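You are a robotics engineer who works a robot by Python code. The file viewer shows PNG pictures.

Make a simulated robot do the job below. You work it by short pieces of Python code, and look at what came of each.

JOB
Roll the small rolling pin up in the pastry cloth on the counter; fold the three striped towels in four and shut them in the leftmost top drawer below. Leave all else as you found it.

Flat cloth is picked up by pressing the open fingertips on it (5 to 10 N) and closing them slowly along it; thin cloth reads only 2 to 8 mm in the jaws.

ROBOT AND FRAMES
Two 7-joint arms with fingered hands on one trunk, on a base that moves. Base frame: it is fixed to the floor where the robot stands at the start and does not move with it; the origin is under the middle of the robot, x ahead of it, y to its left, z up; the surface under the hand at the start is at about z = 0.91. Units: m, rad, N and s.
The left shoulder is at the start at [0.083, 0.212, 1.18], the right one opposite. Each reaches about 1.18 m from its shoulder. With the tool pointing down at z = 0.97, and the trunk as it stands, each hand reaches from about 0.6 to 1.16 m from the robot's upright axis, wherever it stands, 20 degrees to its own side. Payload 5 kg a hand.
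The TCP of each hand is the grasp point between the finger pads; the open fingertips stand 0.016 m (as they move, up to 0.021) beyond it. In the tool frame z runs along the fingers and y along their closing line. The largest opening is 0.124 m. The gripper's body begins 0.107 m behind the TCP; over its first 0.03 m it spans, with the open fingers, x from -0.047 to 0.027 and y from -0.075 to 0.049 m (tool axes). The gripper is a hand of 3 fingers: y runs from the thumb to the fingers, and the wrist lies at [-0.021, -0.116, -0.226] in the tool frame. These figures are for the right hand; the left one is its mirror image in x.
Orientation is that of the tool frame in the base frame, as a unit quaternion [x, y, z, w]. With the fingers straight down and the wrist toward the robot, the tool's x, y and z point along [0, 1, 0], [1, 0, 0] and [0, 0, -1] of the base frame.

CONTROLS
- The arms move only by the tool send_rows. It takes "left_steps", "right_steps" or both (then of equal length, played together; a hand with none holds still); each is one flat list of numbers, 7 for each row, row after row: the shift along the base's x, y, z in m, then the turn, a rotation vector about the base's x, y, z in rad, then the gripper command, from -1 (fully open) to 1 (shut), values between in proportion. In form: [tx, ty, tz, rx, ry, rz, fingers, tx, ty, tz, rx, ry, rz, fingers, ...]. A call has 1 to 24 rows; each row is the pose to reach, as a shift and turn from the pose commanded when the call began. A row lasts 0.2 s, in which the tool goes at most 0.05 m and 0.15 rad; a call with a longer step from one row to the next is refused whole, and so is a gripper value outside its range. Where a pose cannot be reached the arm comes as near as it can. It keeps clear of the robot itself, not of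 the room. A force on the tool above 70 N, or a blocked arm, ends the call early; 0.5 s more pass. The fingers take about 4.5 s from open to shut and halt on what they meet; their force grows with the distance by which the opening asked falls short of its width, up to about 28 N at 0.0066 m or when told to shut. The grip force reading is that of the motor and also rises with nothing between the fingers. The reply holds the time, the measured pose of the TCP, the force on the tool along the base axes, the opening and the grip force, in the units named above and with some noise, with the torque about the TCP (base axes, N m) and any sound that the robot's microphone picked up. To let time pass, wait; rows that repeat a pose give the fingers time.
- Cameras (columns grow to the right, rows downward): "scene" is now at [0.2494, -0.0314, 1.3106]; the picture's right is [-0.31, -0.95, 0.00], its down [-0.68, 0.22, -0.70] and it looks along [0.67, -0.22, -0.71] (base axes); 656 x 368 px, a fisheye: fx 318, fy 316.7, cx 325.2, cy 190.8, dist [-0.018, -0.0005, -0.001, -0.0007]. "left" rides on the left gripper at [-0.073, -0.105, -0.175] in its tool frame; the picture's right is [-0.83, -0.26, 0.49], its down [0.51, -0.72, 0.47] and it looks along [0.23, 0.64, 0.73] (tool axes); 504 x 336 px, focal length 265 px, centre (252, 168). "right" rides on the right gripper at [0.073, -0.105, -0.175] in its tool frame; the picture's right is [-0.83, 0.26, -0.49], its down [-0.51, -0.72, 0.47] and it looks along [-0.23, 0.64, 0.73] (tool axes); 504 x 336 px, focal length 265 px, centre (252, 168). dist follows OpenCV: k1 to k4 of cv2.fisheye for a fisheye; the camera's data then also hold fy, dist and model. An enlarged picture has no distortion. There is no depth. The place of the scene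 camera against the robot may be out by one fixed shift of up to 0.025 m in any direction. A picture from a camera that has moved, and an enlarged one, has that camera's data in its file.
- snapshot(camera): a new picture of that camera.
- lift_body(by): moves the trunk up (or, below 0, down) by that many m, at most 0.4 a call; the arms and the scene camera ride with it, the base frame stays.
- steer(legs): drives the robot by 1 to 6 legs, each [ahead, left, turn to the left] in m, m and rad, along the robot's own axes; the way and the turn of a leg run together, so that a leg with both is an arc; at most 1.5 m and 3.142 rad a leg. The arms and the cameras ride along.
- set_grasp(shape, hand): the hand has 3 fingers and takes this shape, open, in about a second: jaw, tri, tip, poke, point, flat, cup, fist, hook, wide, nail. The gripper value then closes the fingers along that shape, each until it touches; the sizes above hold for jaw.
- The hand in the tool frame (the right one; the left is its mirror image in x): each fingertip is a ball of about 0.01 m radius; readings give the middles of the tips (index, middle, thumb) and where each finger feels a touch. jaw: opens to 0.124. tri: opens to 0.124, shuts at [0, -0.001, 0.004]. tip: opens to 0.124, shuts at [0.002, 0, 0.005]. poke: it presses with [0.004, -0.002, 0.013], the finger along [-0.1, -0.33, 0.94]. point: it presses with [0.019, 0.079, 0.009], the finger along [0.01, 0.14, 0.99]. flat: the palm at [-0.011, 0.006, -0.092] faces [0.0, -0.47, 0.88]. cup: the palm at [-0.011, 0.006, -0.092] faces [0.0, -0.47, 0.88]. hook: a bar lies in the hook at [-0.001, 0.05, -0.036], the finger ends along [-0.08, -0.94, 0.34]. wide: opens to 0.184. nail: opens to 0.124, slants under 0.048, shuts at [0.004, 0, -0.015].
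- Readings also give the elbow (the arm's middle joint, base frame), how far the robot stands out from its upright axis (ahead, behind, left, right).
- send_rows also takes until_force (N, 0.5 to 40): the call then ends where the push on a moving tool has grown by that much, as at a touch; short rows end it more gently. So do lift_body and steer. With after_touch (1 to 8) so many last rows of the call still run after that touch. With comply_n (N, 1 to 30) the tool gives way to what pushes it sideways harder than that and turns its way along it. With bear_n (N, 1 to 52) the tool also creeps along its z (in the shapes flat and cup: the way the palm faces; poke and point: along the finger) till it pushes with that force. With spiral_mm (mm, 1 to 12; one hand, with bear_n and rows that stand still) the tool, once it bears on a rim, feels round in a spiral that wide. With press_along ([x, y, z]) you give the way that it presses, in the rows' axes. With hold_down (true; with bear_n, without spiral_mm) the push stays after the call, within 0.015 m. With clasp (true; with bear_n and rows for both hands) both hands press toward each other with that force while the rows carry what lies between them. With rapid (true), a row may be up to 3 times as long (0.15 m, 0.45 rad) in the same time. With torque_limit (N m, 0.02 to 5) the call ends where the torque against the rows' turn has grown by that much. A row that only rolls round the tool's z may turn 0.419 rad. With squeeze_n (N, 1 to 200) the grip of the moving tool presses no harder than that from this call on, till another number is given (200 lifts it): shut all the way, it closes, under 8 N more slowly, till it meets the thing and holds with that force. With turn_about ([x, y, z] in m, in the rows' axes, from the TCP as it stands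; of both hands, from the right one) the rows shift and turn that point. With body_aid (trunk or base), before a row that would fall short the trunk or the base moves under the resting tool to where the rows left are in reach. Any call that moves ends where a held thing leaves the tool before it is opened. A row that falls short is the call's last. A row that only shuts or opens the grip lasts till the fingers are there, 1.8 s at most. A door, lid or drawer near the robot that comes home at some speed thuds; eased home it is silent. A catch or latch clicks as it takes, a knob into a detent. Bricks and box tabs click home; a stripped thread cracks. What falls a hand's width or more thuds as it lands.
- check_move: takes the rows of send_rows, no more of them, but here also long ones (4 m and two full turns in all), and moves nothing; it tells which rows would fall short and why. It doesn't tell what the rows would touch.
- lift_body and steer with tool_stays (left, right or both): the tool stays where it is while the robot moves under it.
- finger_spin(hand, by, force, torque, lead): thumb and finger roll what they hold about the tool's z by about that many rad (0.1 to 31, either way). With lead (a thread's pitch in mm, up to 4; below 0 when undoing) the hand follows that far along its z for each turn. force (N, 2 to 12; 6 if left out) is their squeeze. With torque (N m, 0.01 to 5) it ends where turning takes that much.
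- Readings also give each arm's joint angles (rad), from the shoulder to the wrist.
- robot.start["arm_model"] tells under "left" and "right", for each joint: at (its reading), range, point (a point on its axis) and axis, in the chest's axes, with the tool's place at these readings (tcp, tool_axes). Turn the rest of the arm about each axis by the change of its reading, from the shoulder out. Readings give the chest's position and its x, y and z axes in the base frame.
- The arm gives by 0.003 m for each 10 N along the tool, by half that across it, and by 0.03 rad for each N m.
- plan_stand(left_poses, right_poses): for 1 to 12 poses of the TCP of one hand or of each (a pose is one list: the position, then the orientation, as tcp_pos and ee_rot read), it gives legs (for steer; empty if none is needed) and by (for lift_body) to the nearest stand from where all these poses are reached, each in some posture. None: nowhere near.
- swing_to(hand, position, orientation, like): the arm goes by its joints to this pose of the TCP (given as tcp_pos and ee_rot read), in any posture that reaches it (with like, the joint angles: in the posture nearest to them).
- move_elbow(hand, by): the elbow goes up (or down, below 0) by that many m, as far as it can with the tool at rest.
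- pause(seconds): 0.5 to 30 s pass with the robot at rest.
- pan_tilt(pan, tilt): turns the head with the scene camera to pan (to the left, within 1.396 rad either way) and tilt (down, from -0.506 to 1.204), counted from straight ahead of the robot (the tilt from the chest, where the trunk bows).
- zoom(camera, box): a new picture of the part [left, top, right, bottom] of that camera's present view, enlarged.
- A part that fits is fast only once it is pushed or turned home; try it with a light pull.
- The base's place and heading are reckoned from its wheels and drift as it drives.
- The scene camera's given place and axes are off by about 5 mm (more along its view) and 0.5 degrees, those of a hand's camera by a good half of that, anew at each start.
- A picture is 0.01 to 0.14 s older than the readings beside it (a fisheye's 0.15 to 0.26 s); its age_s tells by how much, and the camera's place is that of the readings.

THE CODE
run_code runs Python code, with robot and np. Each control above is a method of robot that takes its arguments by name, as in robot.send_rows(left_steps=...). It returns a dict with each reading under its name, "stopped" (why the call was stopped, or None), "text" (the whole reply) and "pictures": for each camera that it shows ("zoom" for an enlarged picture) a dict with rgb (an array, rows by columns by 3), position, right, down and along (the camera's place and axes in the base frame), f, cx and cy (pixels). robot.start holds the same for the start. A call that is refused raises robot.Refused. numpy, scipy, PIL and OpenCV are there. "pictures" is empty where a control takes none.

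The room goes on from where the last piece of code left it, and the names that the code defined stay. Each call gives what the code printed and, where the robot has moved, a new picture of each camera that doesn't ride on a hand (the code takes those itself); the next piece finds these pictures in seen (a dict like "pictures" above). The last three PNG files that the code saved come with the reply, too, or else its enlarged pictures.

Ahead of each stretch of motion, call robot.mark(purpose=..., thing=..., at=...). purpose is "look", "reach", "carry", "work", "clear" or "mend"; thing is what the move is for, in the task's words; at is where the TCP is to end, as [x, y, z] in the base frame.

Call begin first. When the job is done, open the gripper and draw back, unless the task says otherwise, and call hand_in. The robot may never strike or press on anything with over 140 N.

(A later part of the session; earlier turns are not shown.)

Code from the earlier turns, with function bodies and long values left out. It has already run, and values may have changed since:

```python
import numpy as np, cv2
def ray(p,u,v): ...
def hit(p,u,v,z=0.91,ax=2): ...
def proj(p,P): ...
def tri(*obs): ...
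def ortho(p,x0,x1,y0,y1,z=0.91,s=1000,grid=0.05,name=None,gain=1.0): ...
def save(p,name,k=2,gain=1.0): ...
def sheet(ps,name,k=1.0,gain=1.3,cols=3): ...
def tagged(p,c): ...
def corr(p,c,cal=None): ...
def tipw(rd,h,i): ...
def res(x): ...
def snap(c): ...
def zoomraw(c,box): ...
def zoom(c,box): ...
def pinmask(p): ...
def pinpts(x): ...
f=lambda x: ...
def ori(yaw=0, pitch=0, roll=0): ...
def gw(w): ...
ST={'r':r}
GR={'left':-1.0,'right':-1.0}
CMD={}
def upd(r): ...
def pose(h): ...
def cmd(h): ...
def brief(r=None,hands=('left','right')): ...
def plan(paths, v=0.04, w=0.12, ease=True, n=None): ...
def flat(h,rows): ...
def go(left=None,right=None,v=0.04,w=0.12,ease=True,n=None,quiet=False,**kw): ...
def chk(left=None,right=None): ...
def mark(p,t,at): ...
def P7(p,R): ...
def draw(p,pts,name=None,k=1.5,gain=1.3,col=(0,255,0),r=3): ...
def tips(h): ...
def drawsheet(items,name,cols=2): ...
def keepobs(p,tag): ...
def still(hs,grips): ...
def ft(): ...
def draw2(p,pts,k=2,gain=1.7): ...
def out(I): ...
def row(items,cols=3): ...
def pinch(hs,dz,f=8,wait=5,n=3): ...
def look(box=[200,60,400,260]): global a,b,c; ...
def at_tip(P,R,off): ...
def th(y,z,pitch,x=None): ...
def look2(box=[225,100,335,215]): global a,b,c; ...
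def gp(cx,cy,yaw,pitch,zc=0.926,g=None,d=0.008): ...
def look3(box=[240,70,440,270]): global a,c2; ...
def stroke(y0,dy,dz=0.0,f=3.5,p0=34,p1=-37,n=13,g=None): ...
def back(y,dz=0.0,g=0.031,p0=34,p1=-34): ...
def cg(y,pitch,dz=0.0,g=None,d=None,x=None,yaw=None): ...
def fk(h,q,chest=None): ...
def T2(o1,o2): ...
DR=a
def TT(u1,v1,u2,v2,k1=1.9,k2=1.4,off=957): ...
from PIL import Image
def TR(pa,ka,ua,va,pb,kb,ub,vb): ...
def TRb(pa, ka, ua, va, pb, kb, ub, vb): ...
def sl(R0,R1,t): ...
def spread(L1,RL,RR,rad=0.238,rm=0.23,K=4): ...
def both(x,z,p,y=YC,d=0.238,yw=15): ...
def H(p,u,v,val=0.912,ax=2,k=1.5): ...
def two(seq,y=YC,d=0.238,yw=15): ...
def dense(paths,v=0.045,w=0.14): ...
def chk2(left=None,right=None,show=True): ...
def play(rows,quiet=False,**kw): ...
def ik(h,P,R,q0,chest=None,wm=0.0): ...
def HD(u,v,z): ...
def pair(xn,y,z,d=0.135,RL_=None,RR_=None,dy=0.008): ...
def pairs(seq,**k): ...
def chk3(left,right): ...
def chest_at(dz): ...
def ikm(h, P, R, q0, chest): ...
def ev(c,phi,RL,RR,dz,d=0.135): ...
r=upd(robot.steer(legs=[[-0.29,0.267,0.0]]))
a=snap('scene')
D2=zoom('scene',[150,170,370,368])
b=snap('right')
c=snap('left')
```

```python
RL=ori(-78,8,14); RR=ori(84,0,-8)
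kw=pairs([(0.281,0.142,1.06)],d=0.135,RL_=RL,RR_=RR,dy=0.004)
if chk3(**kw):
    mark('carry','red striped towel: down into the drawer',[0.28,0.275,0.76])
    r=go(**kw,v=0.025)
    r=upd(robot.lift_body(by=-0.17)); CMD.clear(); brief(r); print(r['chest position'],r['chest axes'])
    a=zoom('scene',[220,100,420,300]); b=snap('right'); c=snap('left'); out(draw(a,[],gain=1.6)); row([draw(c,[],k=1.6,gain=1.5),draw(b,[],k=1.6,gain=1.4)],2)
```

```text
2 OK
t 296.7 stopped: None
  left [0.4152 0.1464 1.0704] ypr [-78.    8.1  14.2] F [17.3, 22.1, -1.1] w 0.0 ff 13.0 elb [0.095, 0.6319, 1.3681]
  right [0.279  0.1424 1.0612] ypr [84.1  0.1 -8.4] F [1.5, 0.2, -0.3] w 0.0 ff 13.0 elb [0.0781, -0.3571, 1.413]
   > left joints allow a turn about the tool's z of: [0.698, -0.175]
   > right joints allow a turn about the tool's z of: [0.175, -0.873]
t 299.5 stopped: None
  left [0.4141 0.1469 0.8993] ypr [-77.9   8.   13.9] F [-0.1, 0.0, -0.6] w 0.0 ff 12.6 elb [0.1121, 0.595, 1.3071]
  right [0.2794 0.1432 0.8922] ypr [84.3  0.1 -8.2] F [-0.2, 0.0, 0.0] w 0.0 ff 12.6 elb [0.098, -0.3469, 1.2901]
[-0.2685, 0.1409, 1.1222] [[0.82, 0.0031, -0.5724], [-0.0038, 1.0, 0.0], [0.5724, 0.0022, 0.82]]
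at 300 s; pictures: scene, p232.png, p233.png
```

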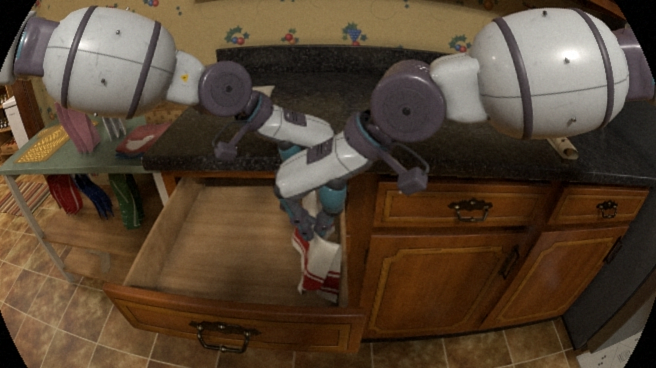

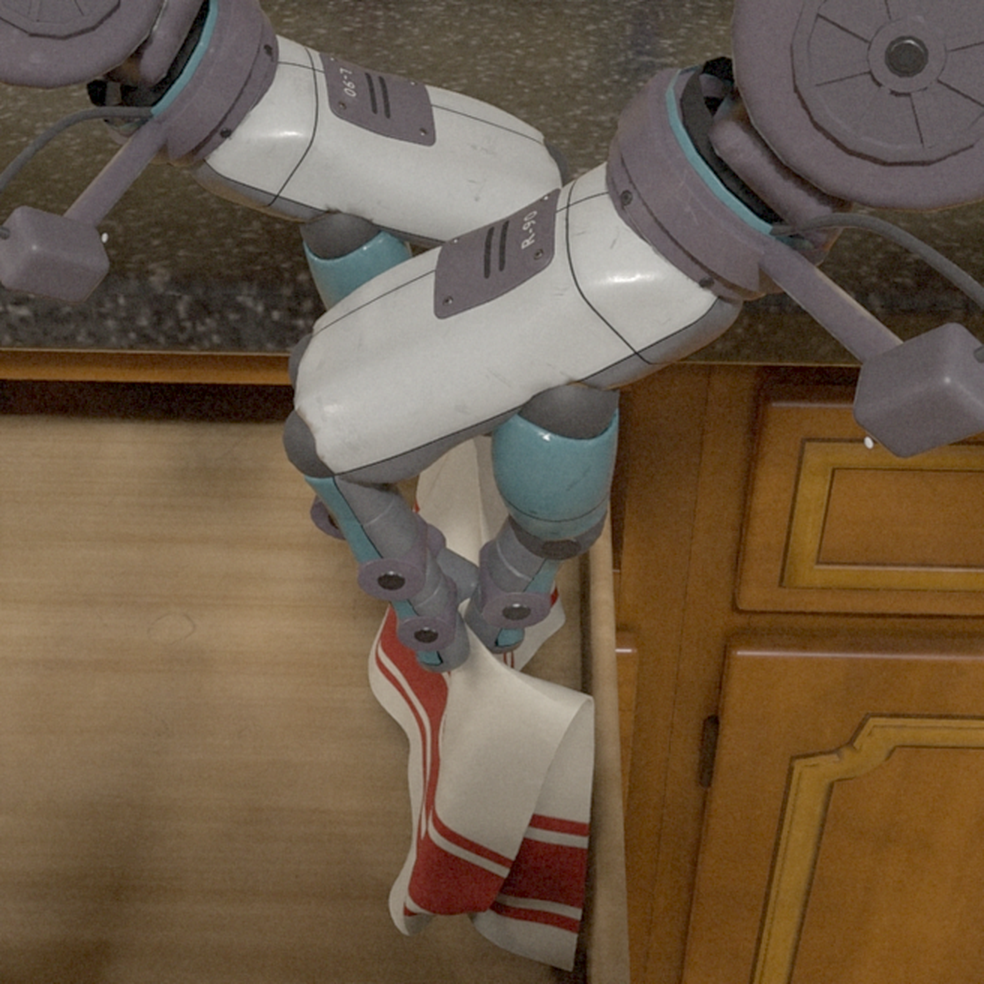

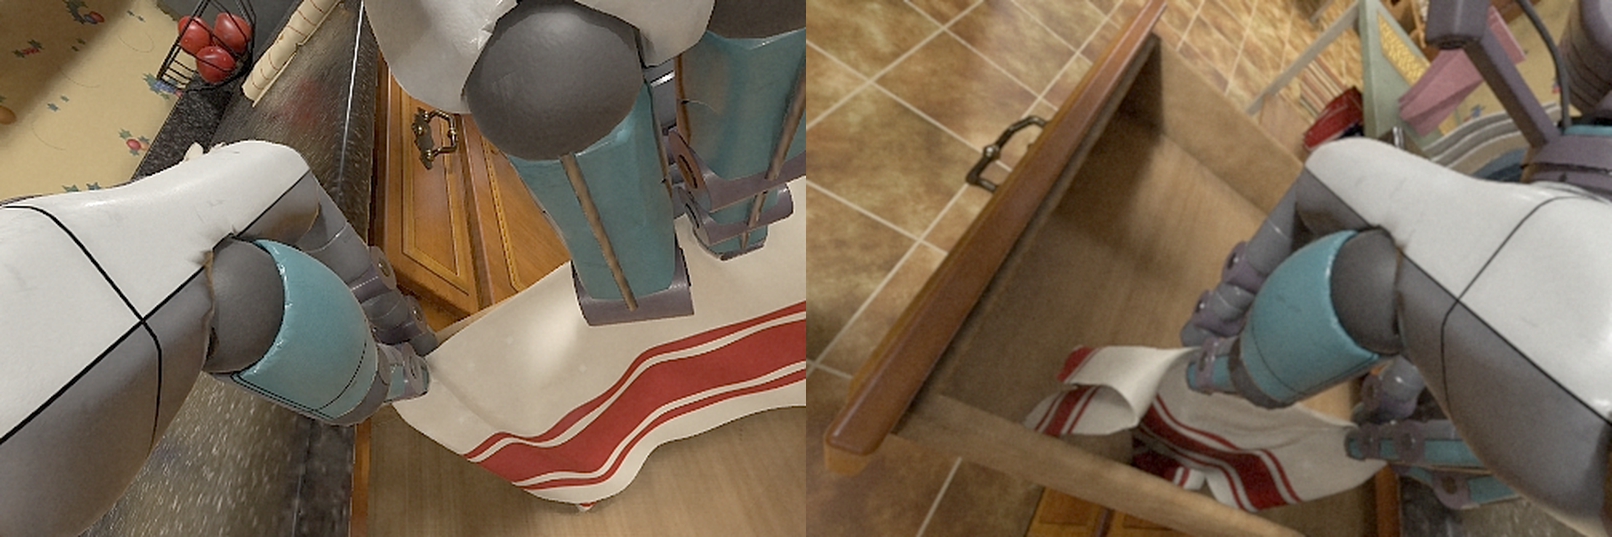

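```python
print(ST['r']['left_joint angles'],ST['r']['right_joint angles']); ft()
RL2=ori(-78,15,14); RR2=ori(84,0,-8)
kw=pairs([(0.281,0.155,0.865),(0.281,0.195,0.84),(0.281,0.245,0.80),(0.281,0.275,0.765)],d=0.134,RL_=RL2,RR_=RR2,dy=0.004)
chk3(**kw)
kw2=pairs([(0.281,0.155,0.865),(0.281,0.195,0.84),(0.281,0.245,0.80),(0.281,0.275,0.765),(0.281,0.31,0.76),(0.281,0.31,0.9)],d=0.134,RL_=RL2,RR_=RR2,dy=0.004)
chk3(**kw2)
```

```text
[-0.407, 2.56, 0.813, 1.861, -0.93, 0.26, 2.484] [-0.431, 2.463, 0.955, 2.11, 1.843, -0.492, -0.286]
left [[-0.0097, 0.0059, 0.0057], [0.0156, -0.0006, 0.0032], [0.0011, -0.0075, 0.0042]]
right [[0.0082, 0.0049, 0.0061], [-0.0162, 0.0028, 0.0059], [-0.0012, -0.0094, 0.005]]
5 [('right', '4, 5 ', 'joint 1, 2 at its end (1 is at the shoulder)')]
14 [('right', '6, 7, 8, 9, 10, 11, 12, 13, 14 ', 'joint 2 at its end (1 is at the shoulder)')]
at 300 s; pictures: scene
```

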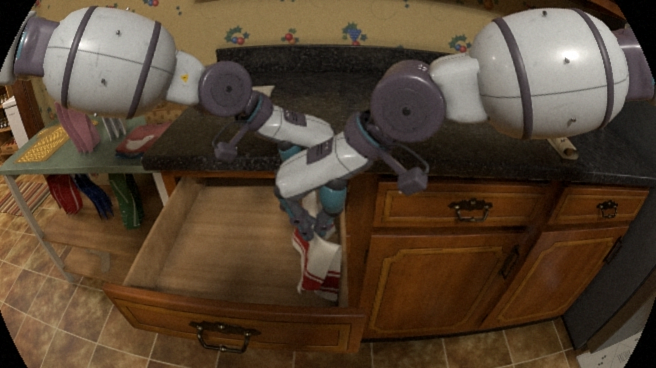

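```python
for RR2 in (ori(78,12,-8),ori(74,20,-8),ori(70,25,-10)):
    for ye in (0.275,0.305):
        kw2=pairs([(0.281,0.155,0.865),(0.281,0.195,0.84),(0.281,0.245,0.80),(0.281,0.275,0.765),(0.281,ye,0.76),(0.281,ye,0.82)],d=0.134,RL_=RL2,RR_=RR2,dy=0.004)
        kw2['right'][0]=(kw2['right'][0][0],sl(cmd('right')[1],RR2,0.3),None); kw2['right'][1]=(kw2['right'][1][0],sl(cmd('right')[1],RR2,0.65),None)
        chk3(**kw2)
```

```text
10 OK
9 [('right', '7, 8, 9 ', 'joint 1, 2 at its end (1 is at the shoulder)')]
10 OK
9 OK
11 OK
9 OK
at 300 s; pictures: scene
```

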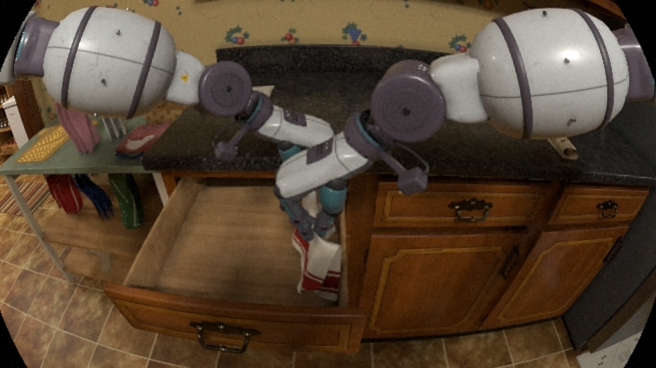

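```python
RR2=ori(76,17,-8)
kw=pairs([(0.281,0.155,0.865),(0.281,0.195,0.842),(0.281,0.245,0.803),(0.281,0.275,0.768)],d=0.134,RL_=RL2,RR_=RR2,dy=0.004)
kw['right'][0]=(kw['right'][0][0],sl(cmd('right')[1],RR2,0.3),None); kw['right'][1]=(kw['right'][1][0],sl(cmd('right')[1],RR2,0.65),None)
kw['left'][0]=(kw['left'][0][0],sl(cmd('left')[1],RL2,0.3),None); kw['left'][1]=(kw['left'][1][0],sl(cmd('left')[1],RL2,0.65),None)
if chk3(**kw):
    r=go(**kw,v=0.016)
    a=zoom('scene',[190,170,370,350]); b=snap('right'); c=snap('left'); out(draw(a,[],gain=1.7)); row([draw(c,[],k=1.6,gain=1.5),draw(b,[],k=1.6,gain=1.4)],2)
```

```text
5 OK
t 303.4 stopped: None
  left [0.4153 0.2782 0.7734] ypr [-77.8  15.   14. ] F [-0.2, 0.0, -0.3] w 0.0 ff 12.4 elb [0.054, 0.7209, 1.133]
  right [0.2813 0.2747 0.767 ] ypr [76.  16.6 -7.9] F [-0.1, 0.2, 0.3] w 0.0 ff 12.7 elb [0.163, -0.312, 1.0799]
   > left joints allow a turn about the tool's z of: [6.283, -2.967]
   > right joints allow a turn about the tool's z of: [0.524, -0.175]
at 303 s; pictures: scene, p234.png, p235.png
```

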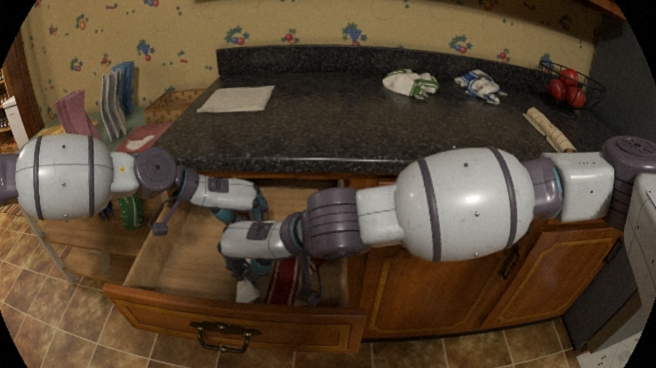

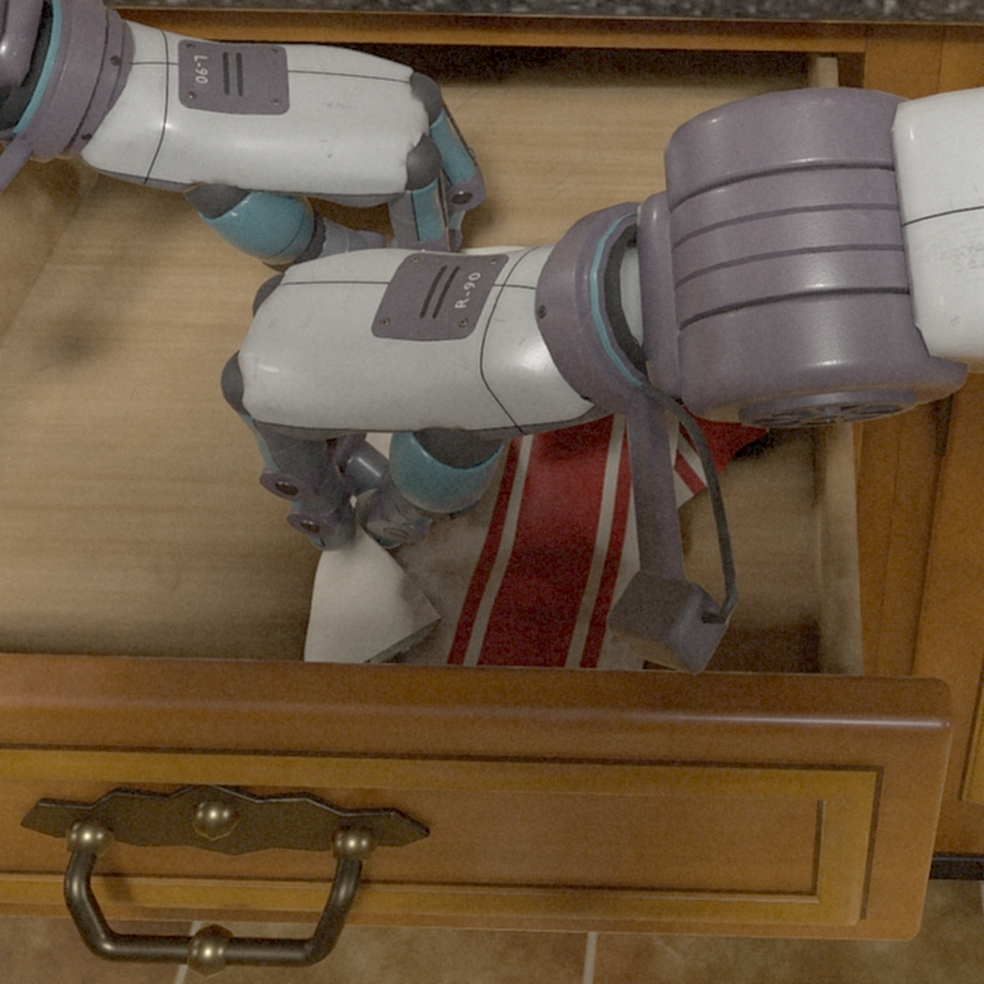

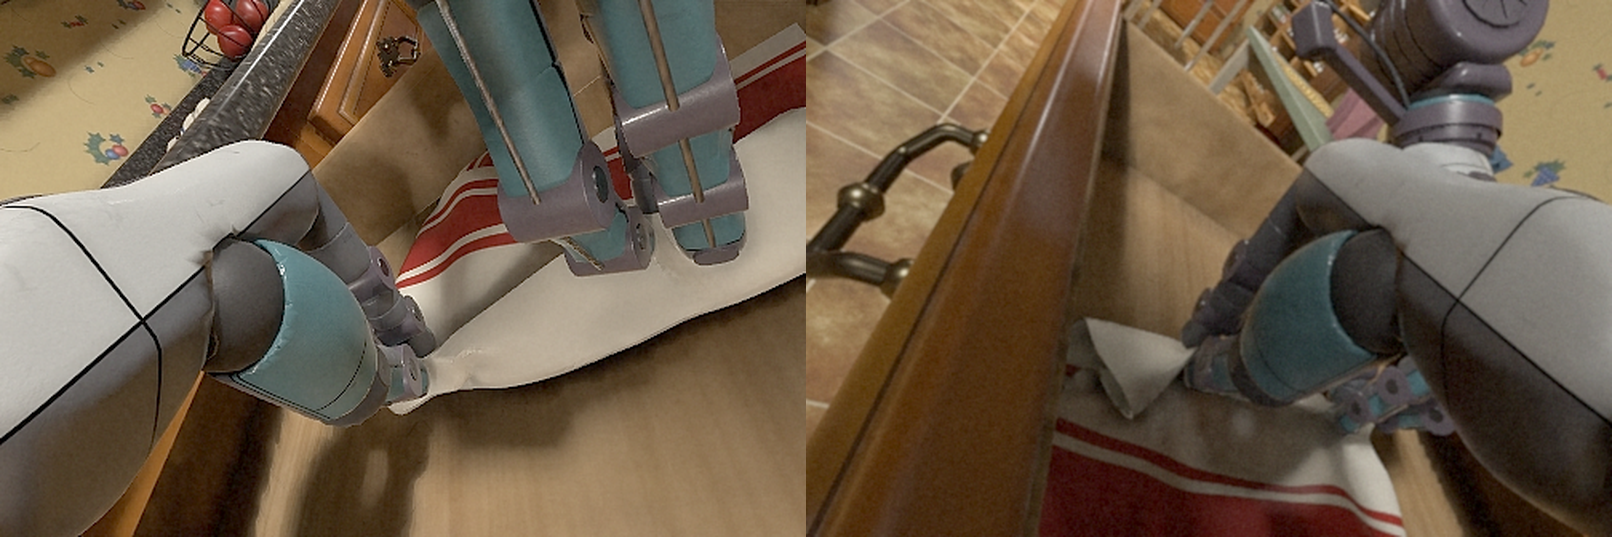

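```python
zl=zoom('left',[220,40,440,260]); zr=zoom('right',[140,150,330,336]); za=zoom('scene',[260,225,350,315])
row([draw(zl,[],k=1.9,gain=1.4),draw(zr,[],k=1.9,gain=1.9)],2); out(draw(za,[],gain=2.0))
for uv in [(765,432),(705,490),(640,600),(600,667),(303,660),(440,620)]:
    print(uv,H(a,*uv,0.738),H(a,*uv,0.76))
```

```text
(765, 432) [0.3548 0.1216 0.738 ] [0.3366 0.1223 0.76  ]
(705, 490) [0.3238 0.1475 0.738 ] [0.3069 0.1471 0.76  ]
(640, 600) [0.271  0.1723 0.738 ] [0.2564 0.1709 0.76  ]
(600, 667) [0.2421 0.1861 0.738 ] [0.2288 0.184  0.76  ]
(303, 660) [0.2453 0.2988 0.738 ] [0.2318 0.2918 0.76  ]
(440, 620) [0.2623 0.2496 0.738 ] [0.248  0.2448 0.76  ]
at 303 s; pictures: p236.png, p237.png
```

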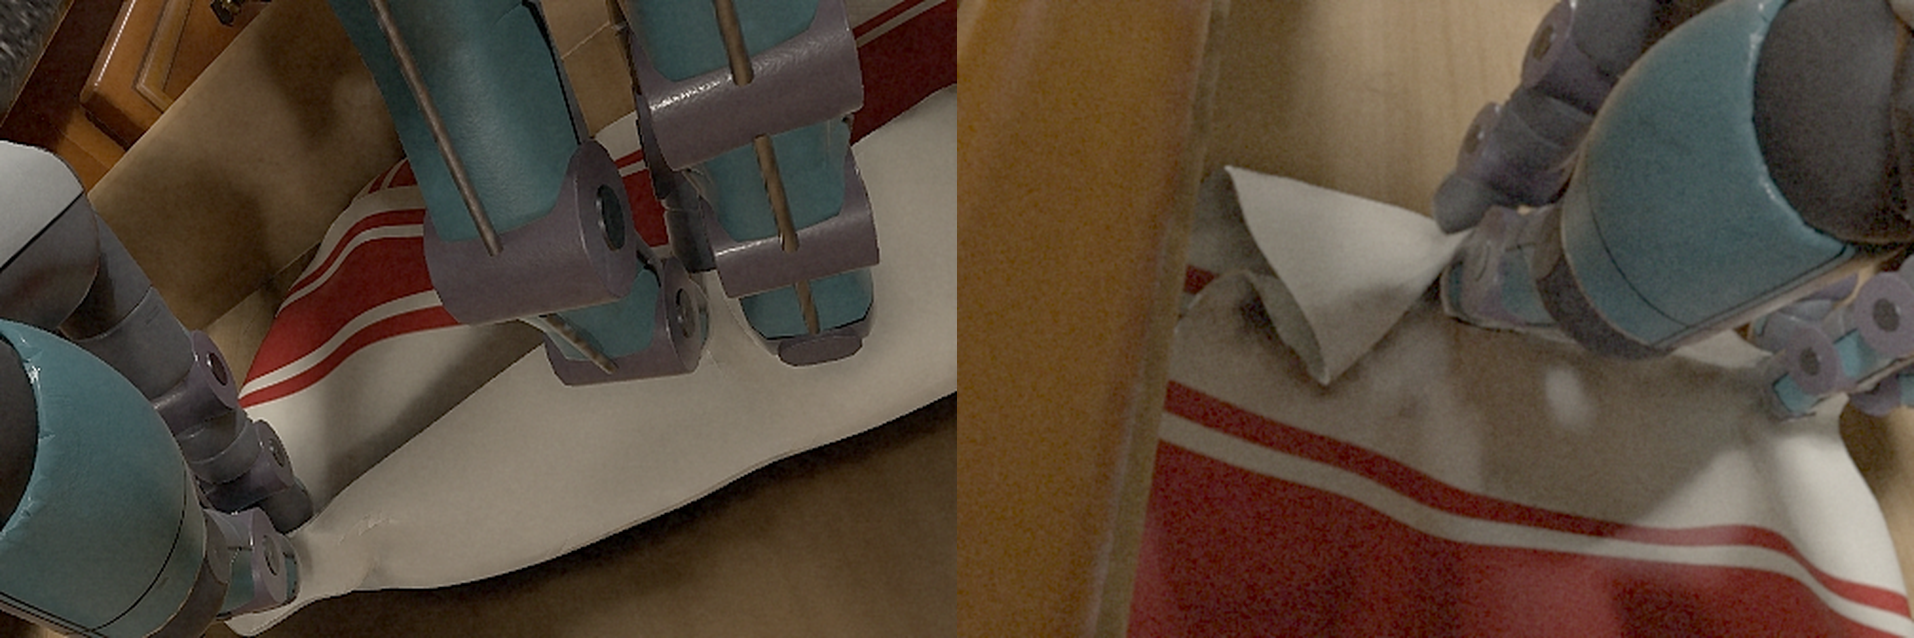

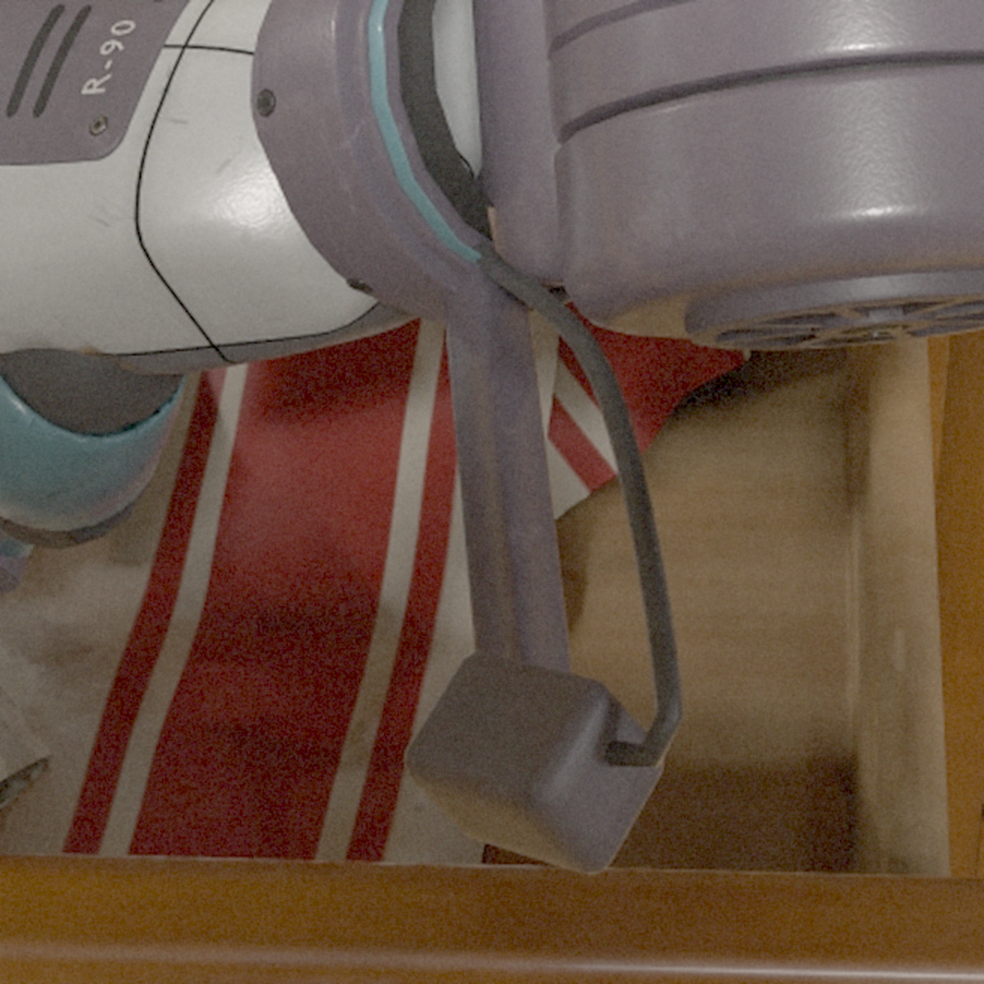

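```python
print(GR); print(ST['r']['text'])
print(flat('left',[(cmd('left')[0],cmd('left')[1],GR['left'])]))
I=Image.open('p233.png').crop((1000,320,1420,537)).resize((1680,868),Image.LANCZOS); out(I)
I=Image.open('p231.png').crop((980,300,1400,517)).resize((1680,868),Image.LANCZOS); out(I)
```

```text
{'left': 1.0, 'right': 1.0}
time: 303.4
left_tcp_pos: [0.4153, 0.2782, 0.7734]
left_ee_rot: [0.977, 0.12, 0.134, 0.116]
left_force: [-0.2, 0.0, -0.3]
left_moment: [-0.07, -0.02, 0.01]
left_gripper_width: 0.0
left_finger_force: 12.4
left_shape: jaw
left_fingertips: [[-0.0089, 0.0068, 0.0065], [0.0151, -0.0011, 0.0047], [0.0003, -0.0082, 0.004]]
left_joint angles: [-0.834, 2.203, 1.072, 1.815, -0.887, 0.321, 2.009]
left_elbow: [0.054, 0.7209, 1.133]
right_tcp_pos: [0.2813, 0.2747, 0.767]
right_ee_rot: [0.13, 0.979, 0.135, 0.085]
right_force: [-0.1, 0.2, 0.3]
right_moment: [-0.07, 0.01, -0.03]
right_gripper_width: 0.0
right_finger_force: 12.7
right_shape: jaw
right_fingertips: [[0.0083, 0.006, 0.0058], [-0.0151, 0.0034, 0.0058], [-0.0012, -0.0094, 0.005]]
right_joint angles: [-1.012, 2.539, 1.257, 2.059, 0.754, -0.438, 0.588]
right_elbow: [0.163, -0.312, 1.0799]
left joints allow a turn about the tool's z of: [6.283, -2.967]
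right joints allow a turn about the tool's z of: [0.524, -0.175]
trunk travel left (down, up): [-0.301, 0.262]
robot x, y, heading: [-0.3452, 0.14, 0.005]
stands out: [0.79, 0.29, 0.67, 0.54]
chest position: [-0.2678, 0.1408, 1.123]
chest axes: [[0.8202, 0.0032, -0.5721], [-0.0037, 1.0, 0.0001], [0.5721, 0.002, 0.8202]]
head pan, tilt: [0.0, 0.648]
[0.0, 0.0, 0.0, 0.0, 0.0, 0.0, 1.0]
at 303 s; pictures: p238.png, p239.png
```

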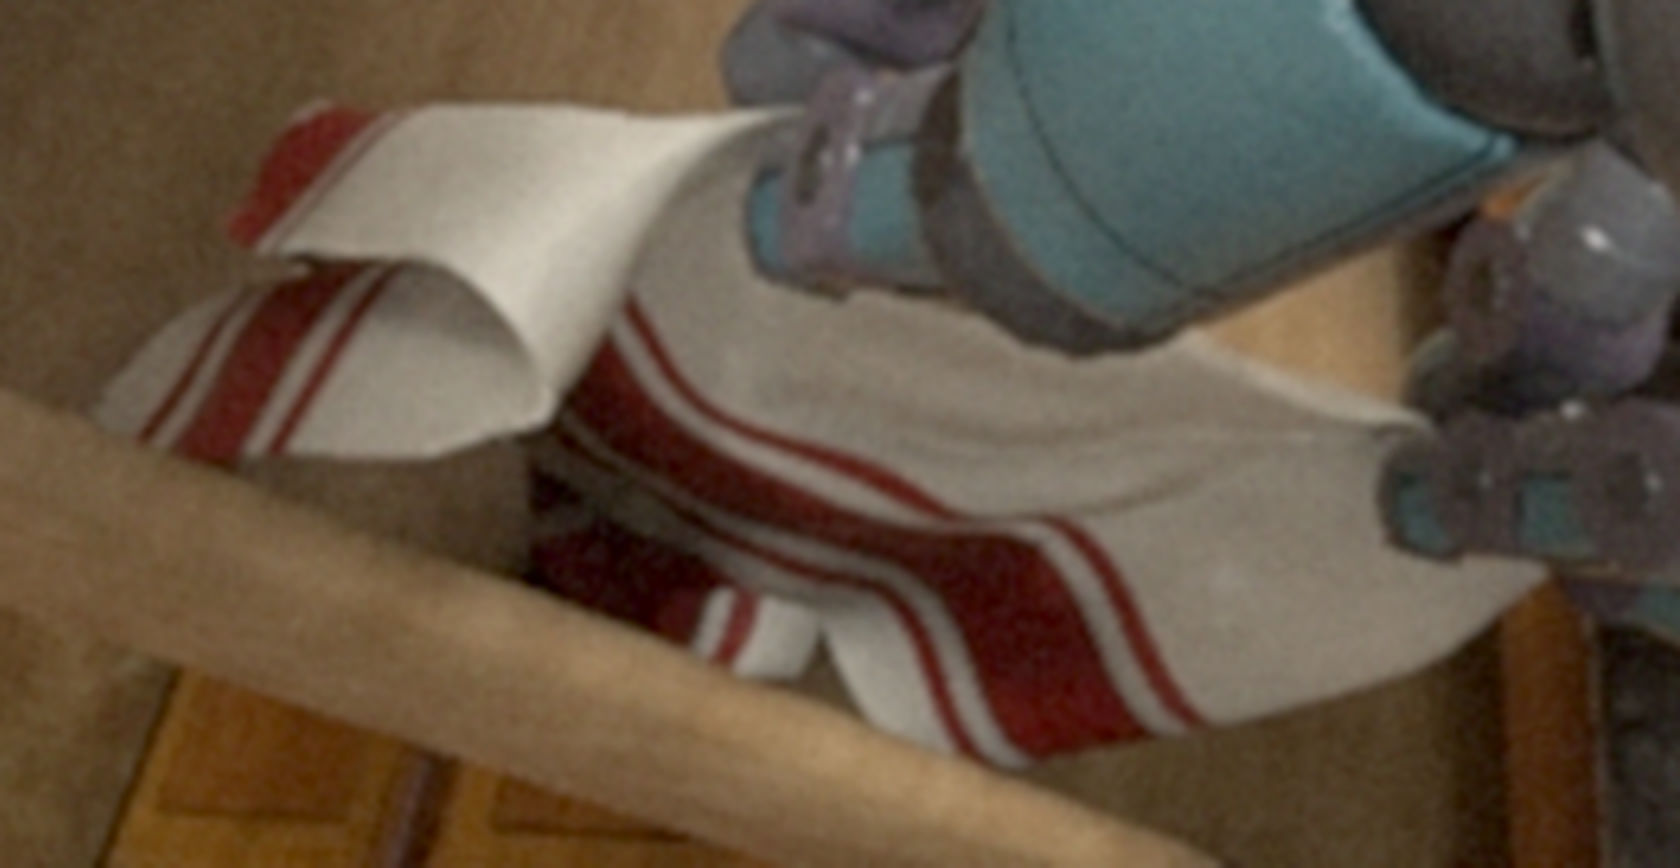

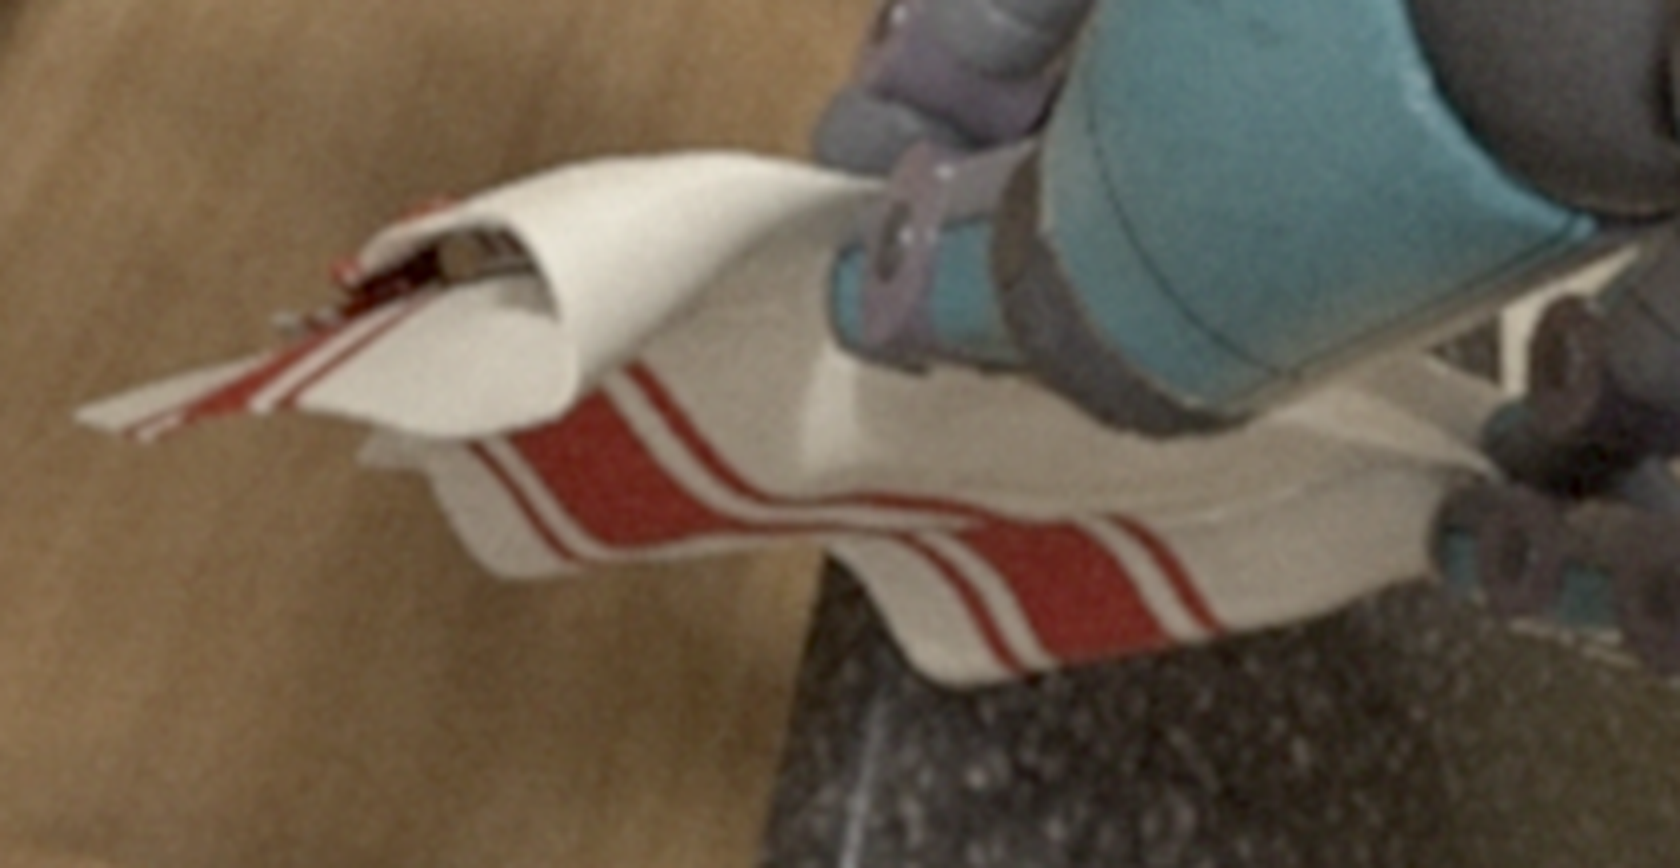

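```python
mark('clear','red striped towel: let go in the drawer',[0.281,0.28,0.95])
r=play({h:[(*cmd(h),gw(0.03))] for h in ('left','right')})
pl,_=cmd('left'); pr,_=cmd('right')
L=[(pl+[0,0.028,-0.002],None,None),(pl+[0,0.032,0.05],None,None)]; Rr=[(pr+[0,0.028,-0.002],None,None),(pr+[0,0.03,0.05],None,None)]
if chk3(L,Rr):
    r=go(left=L,right=Rr,v=0.015)
    r=upd(robot.lift_body(by=0.17)); CMD.clear(); brief(r)
a=zoom('scene',[200,200,370,368]); b=snap('right'); c=snap('left'); out(draw(a,[],gain=1.7)); row([draw(c,[],k=1.6,gain=1.5),draw(b,[],k=1.6,gain=1.4)],2)
```

```text
t 304.3 stopped: None
  left [0.4154 0.2784 0.7733] ypr [-77.8  15.   14. ] F [0.0, 0.0, -0.3] w 0.0291 ff 0.1 elb [0.0542, 0.721, 1.1341]
  right [0.2811 0.2748 0.7659] ypr [76.  16.8 -7.9] F [-0.2, 0.2, 0.3] w 0.0291 ff 0.0 elb [0.1619, -0.3119, 1.079]
   > left joints allow a turn about the tool's z of: [6.283, -2.967]
   > right joints allow a turn about the tool's z of: [0.524, -0.175]
3 [('right', '1, 2 ', 'joint 1, 2 at its end (1 is at the shoulder)')]
at 304 s; pictures: scene, p240.png, p241.png
```

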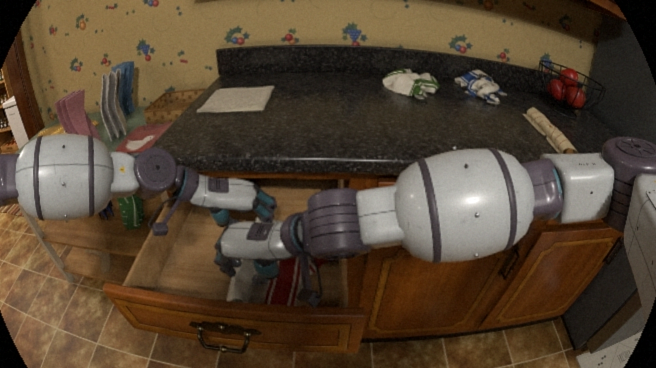

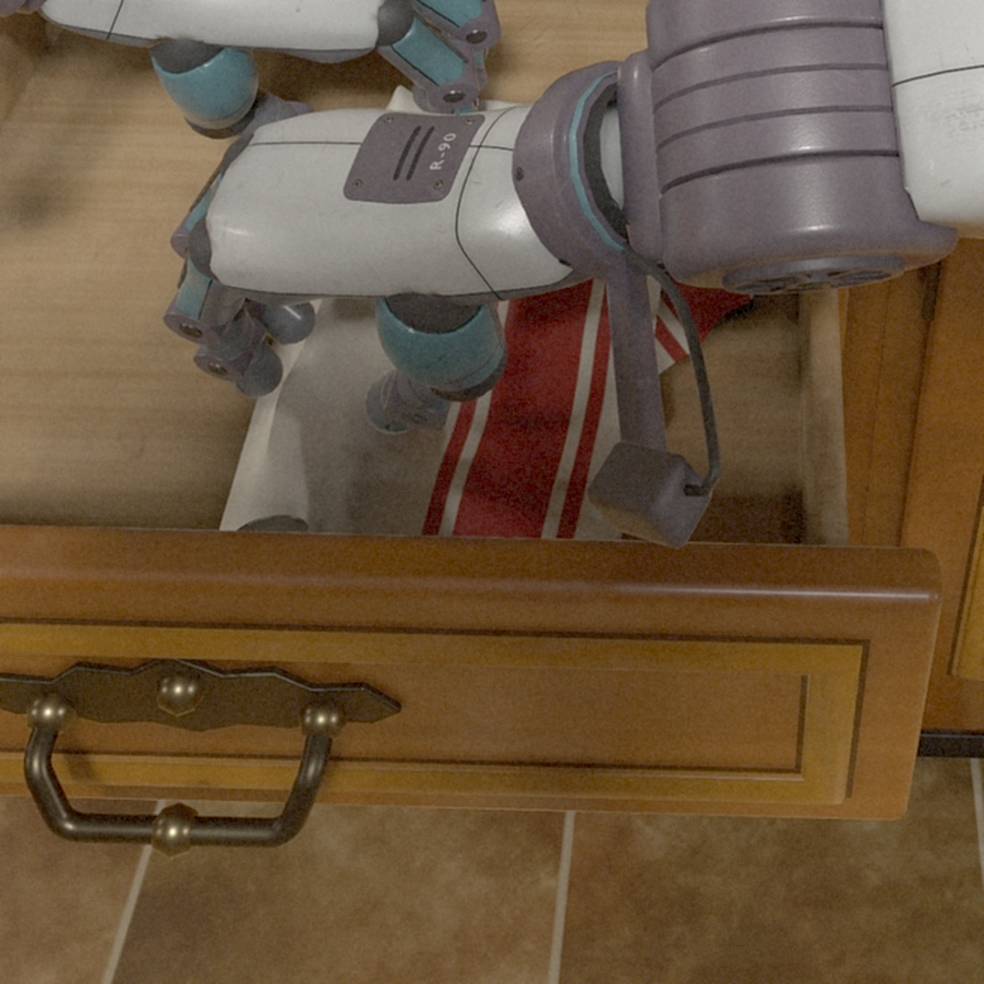

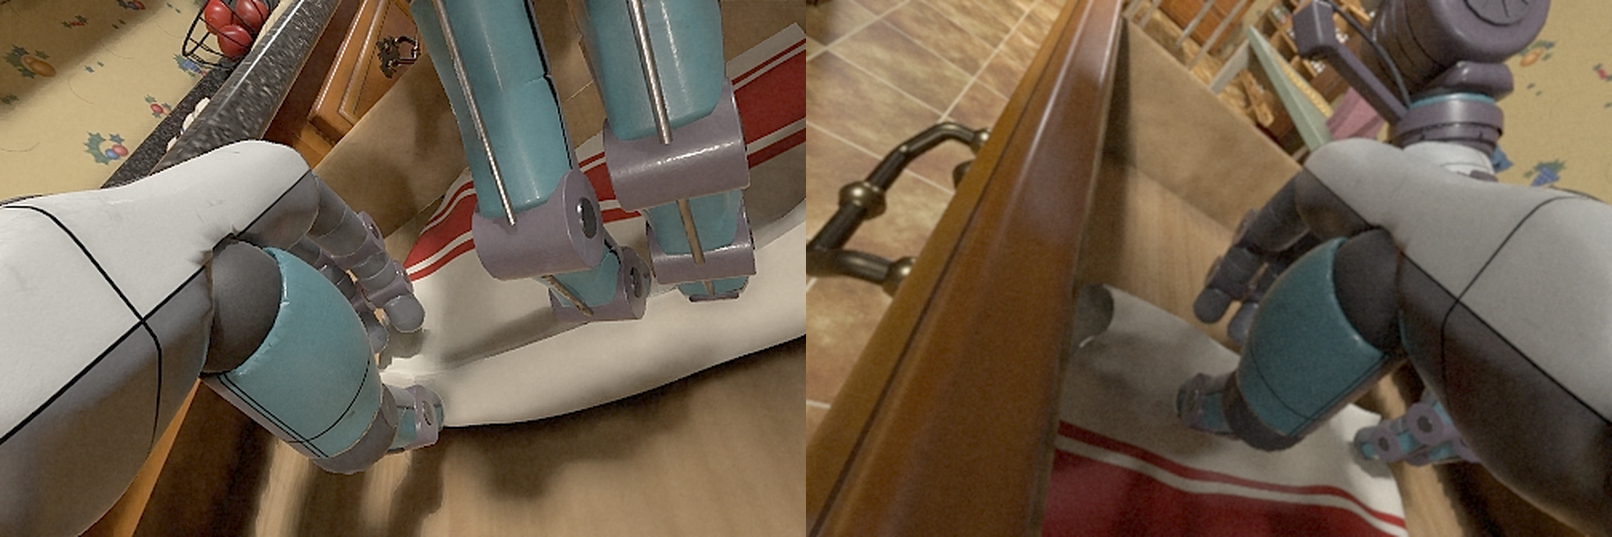

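```python
pl,_=cmd('left'); pr,_=cmd('right')
L=[(pl+[0,0.004,0.05],None,None),((0.39,0.36,0.90),ori(-60,15,8),None),((0.37,0.43,0.96),ori(-40,15,0),None)]
Rr=[(pr+[0,-0.002,0.05],None,None),((0.29,0.16,0.90),ori(60,15,-4),None),((0.33,0.0,0.96),ori(40,15,0),None)]
if chk3(L,Rr):
    r=go(left=L,right=Rr,v=0.035)
a=zoom('scene',[200,190,370,360]); b=snap('right'); c=snap('left'); out(draw(a,[],gain=1.7)); row([draw(c,[],k=1.6,gain=1.5),draw(b,[],k=1.6,gain=1.4)],2)
```

```text
9 OK
t 307.6 stopped: None
  left [0.3705 0.43   0.9583] ypr [-40.   15.1   0.3] F [0.2, 0.0, -0.5] w 0.03 ff 0.2 elb [-0.105, 0.7721, 1.293]
  right [ 0.3301 -0.0009  0.958 ] ypr [39.8 14.8  0.3] F [-0.2, 0.2, 0.3] w 0.03 ff 0.0 elb [-0.0332, -0.493, 1.1739]
   > left joints allow a turn about the tool's z of: [6.109, -0.349]
   > right joints allow a turn about the tool's z of: [2.269, -3.491]
at 308 s; pictures: scene, p242.png, p243.png
```

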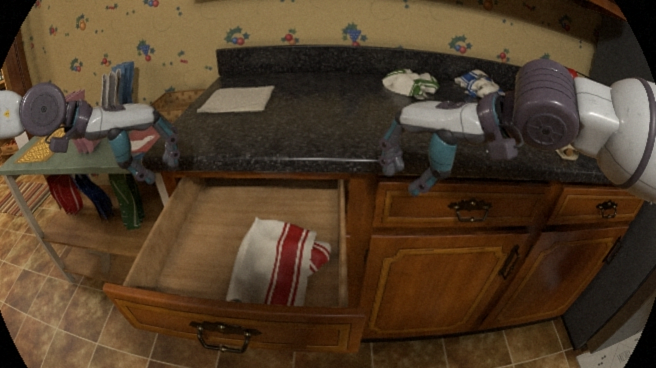

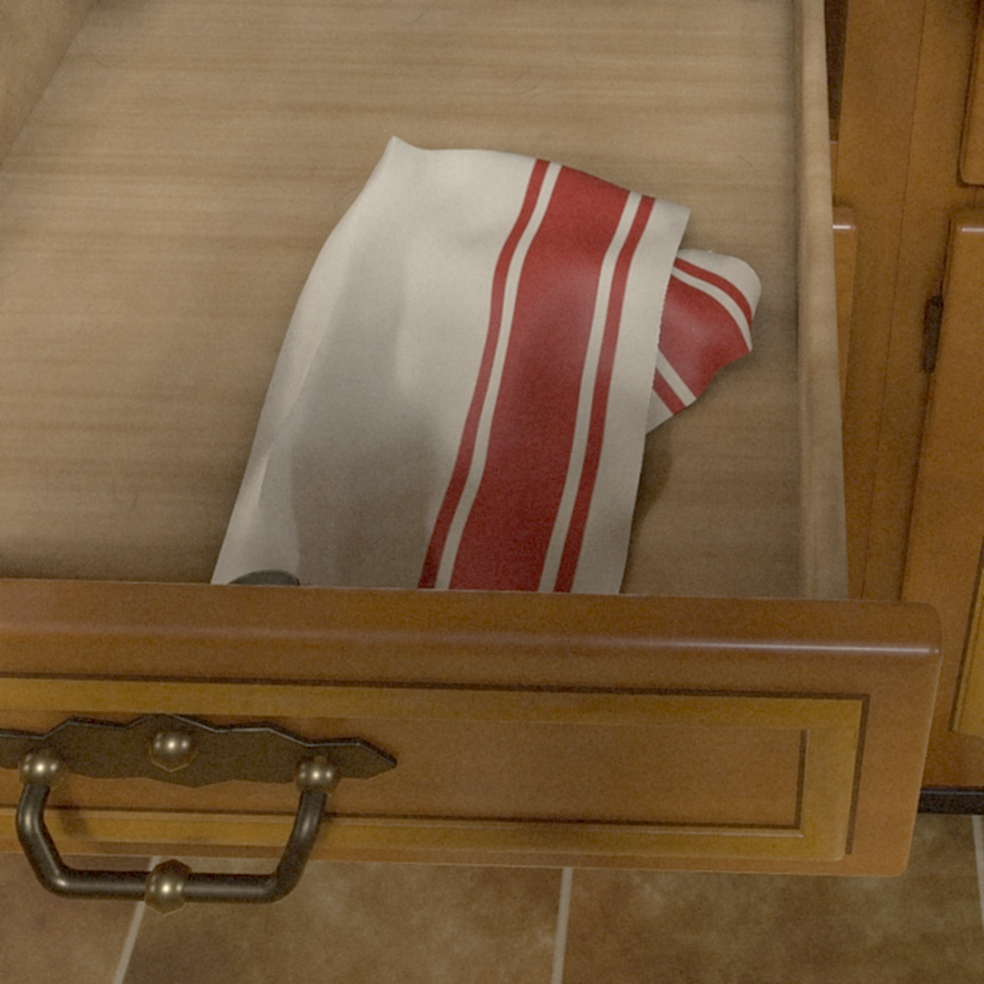

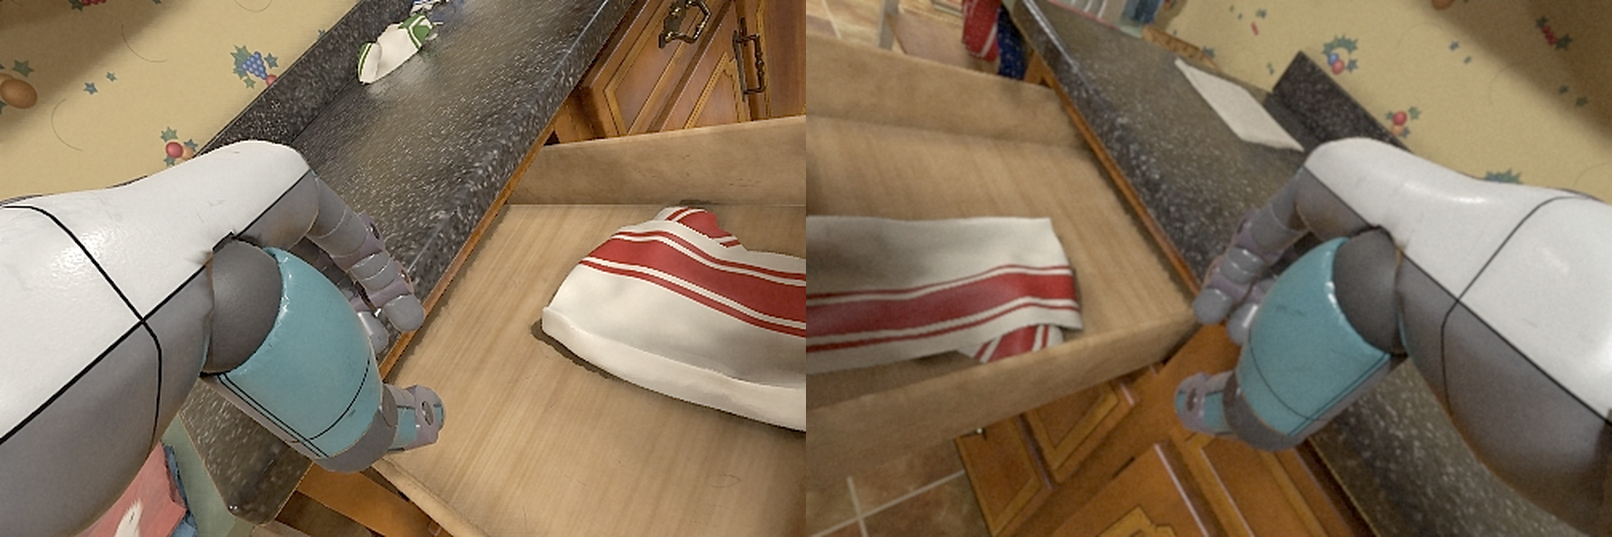

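```python
za=zoom('scene',[292,225,347,280]); zr=zoom('right',[70,160,190,260]); zl=zoom('left',[380,100,490,190])
out(draw(za,[],gain=1.9)); row([draw(zr,[],k=1.8,gain=1.8),draw(zl,[],k=1.8,gain=1.4)],2)
for uv in [(760,285),(735,258),(752,348),(690,405),(648,432),(690,210),(393,137),(620,592),(212,582)]:
    print(uv,H(a,*uv,0.738),H(a,*uv,0.75))
```

```text
(760, 285) [0.3892 0.116  0.738 ] [0.3785 0.1165 0.75  ]
(735, 258) [0.4051 0.1268 0.738 ] [0.394  0.1271 0.75  ]
(752, 348) [0.3542 0.1202 0.738 ] [0.3443 0.1206 0.75  ]
(690, 405) [0.325  0.1459 0.738 ] [0.3158 0.1457 0.75  ]
(648, 432) [0.3119 0.1624 0.738 ] [0.303  0.1619 0.75  ]
(690, 210) [0.4348 0.1472 0.738 ] [0.423 0.147 0.75 ]
(393, 137) [0.4838 0.292  0.738 ] [0.4709 0.2884 0.75  ]
(620, 592) [0.2423 0.1702 0.738 ] [0.235  0.1695 0.75  ]
(212, 582) [0.2466 0.3186 0.738 ] [0.2392 0.3143 0.75  ]
at 308 s; pictures: p244.png, p245.png
```

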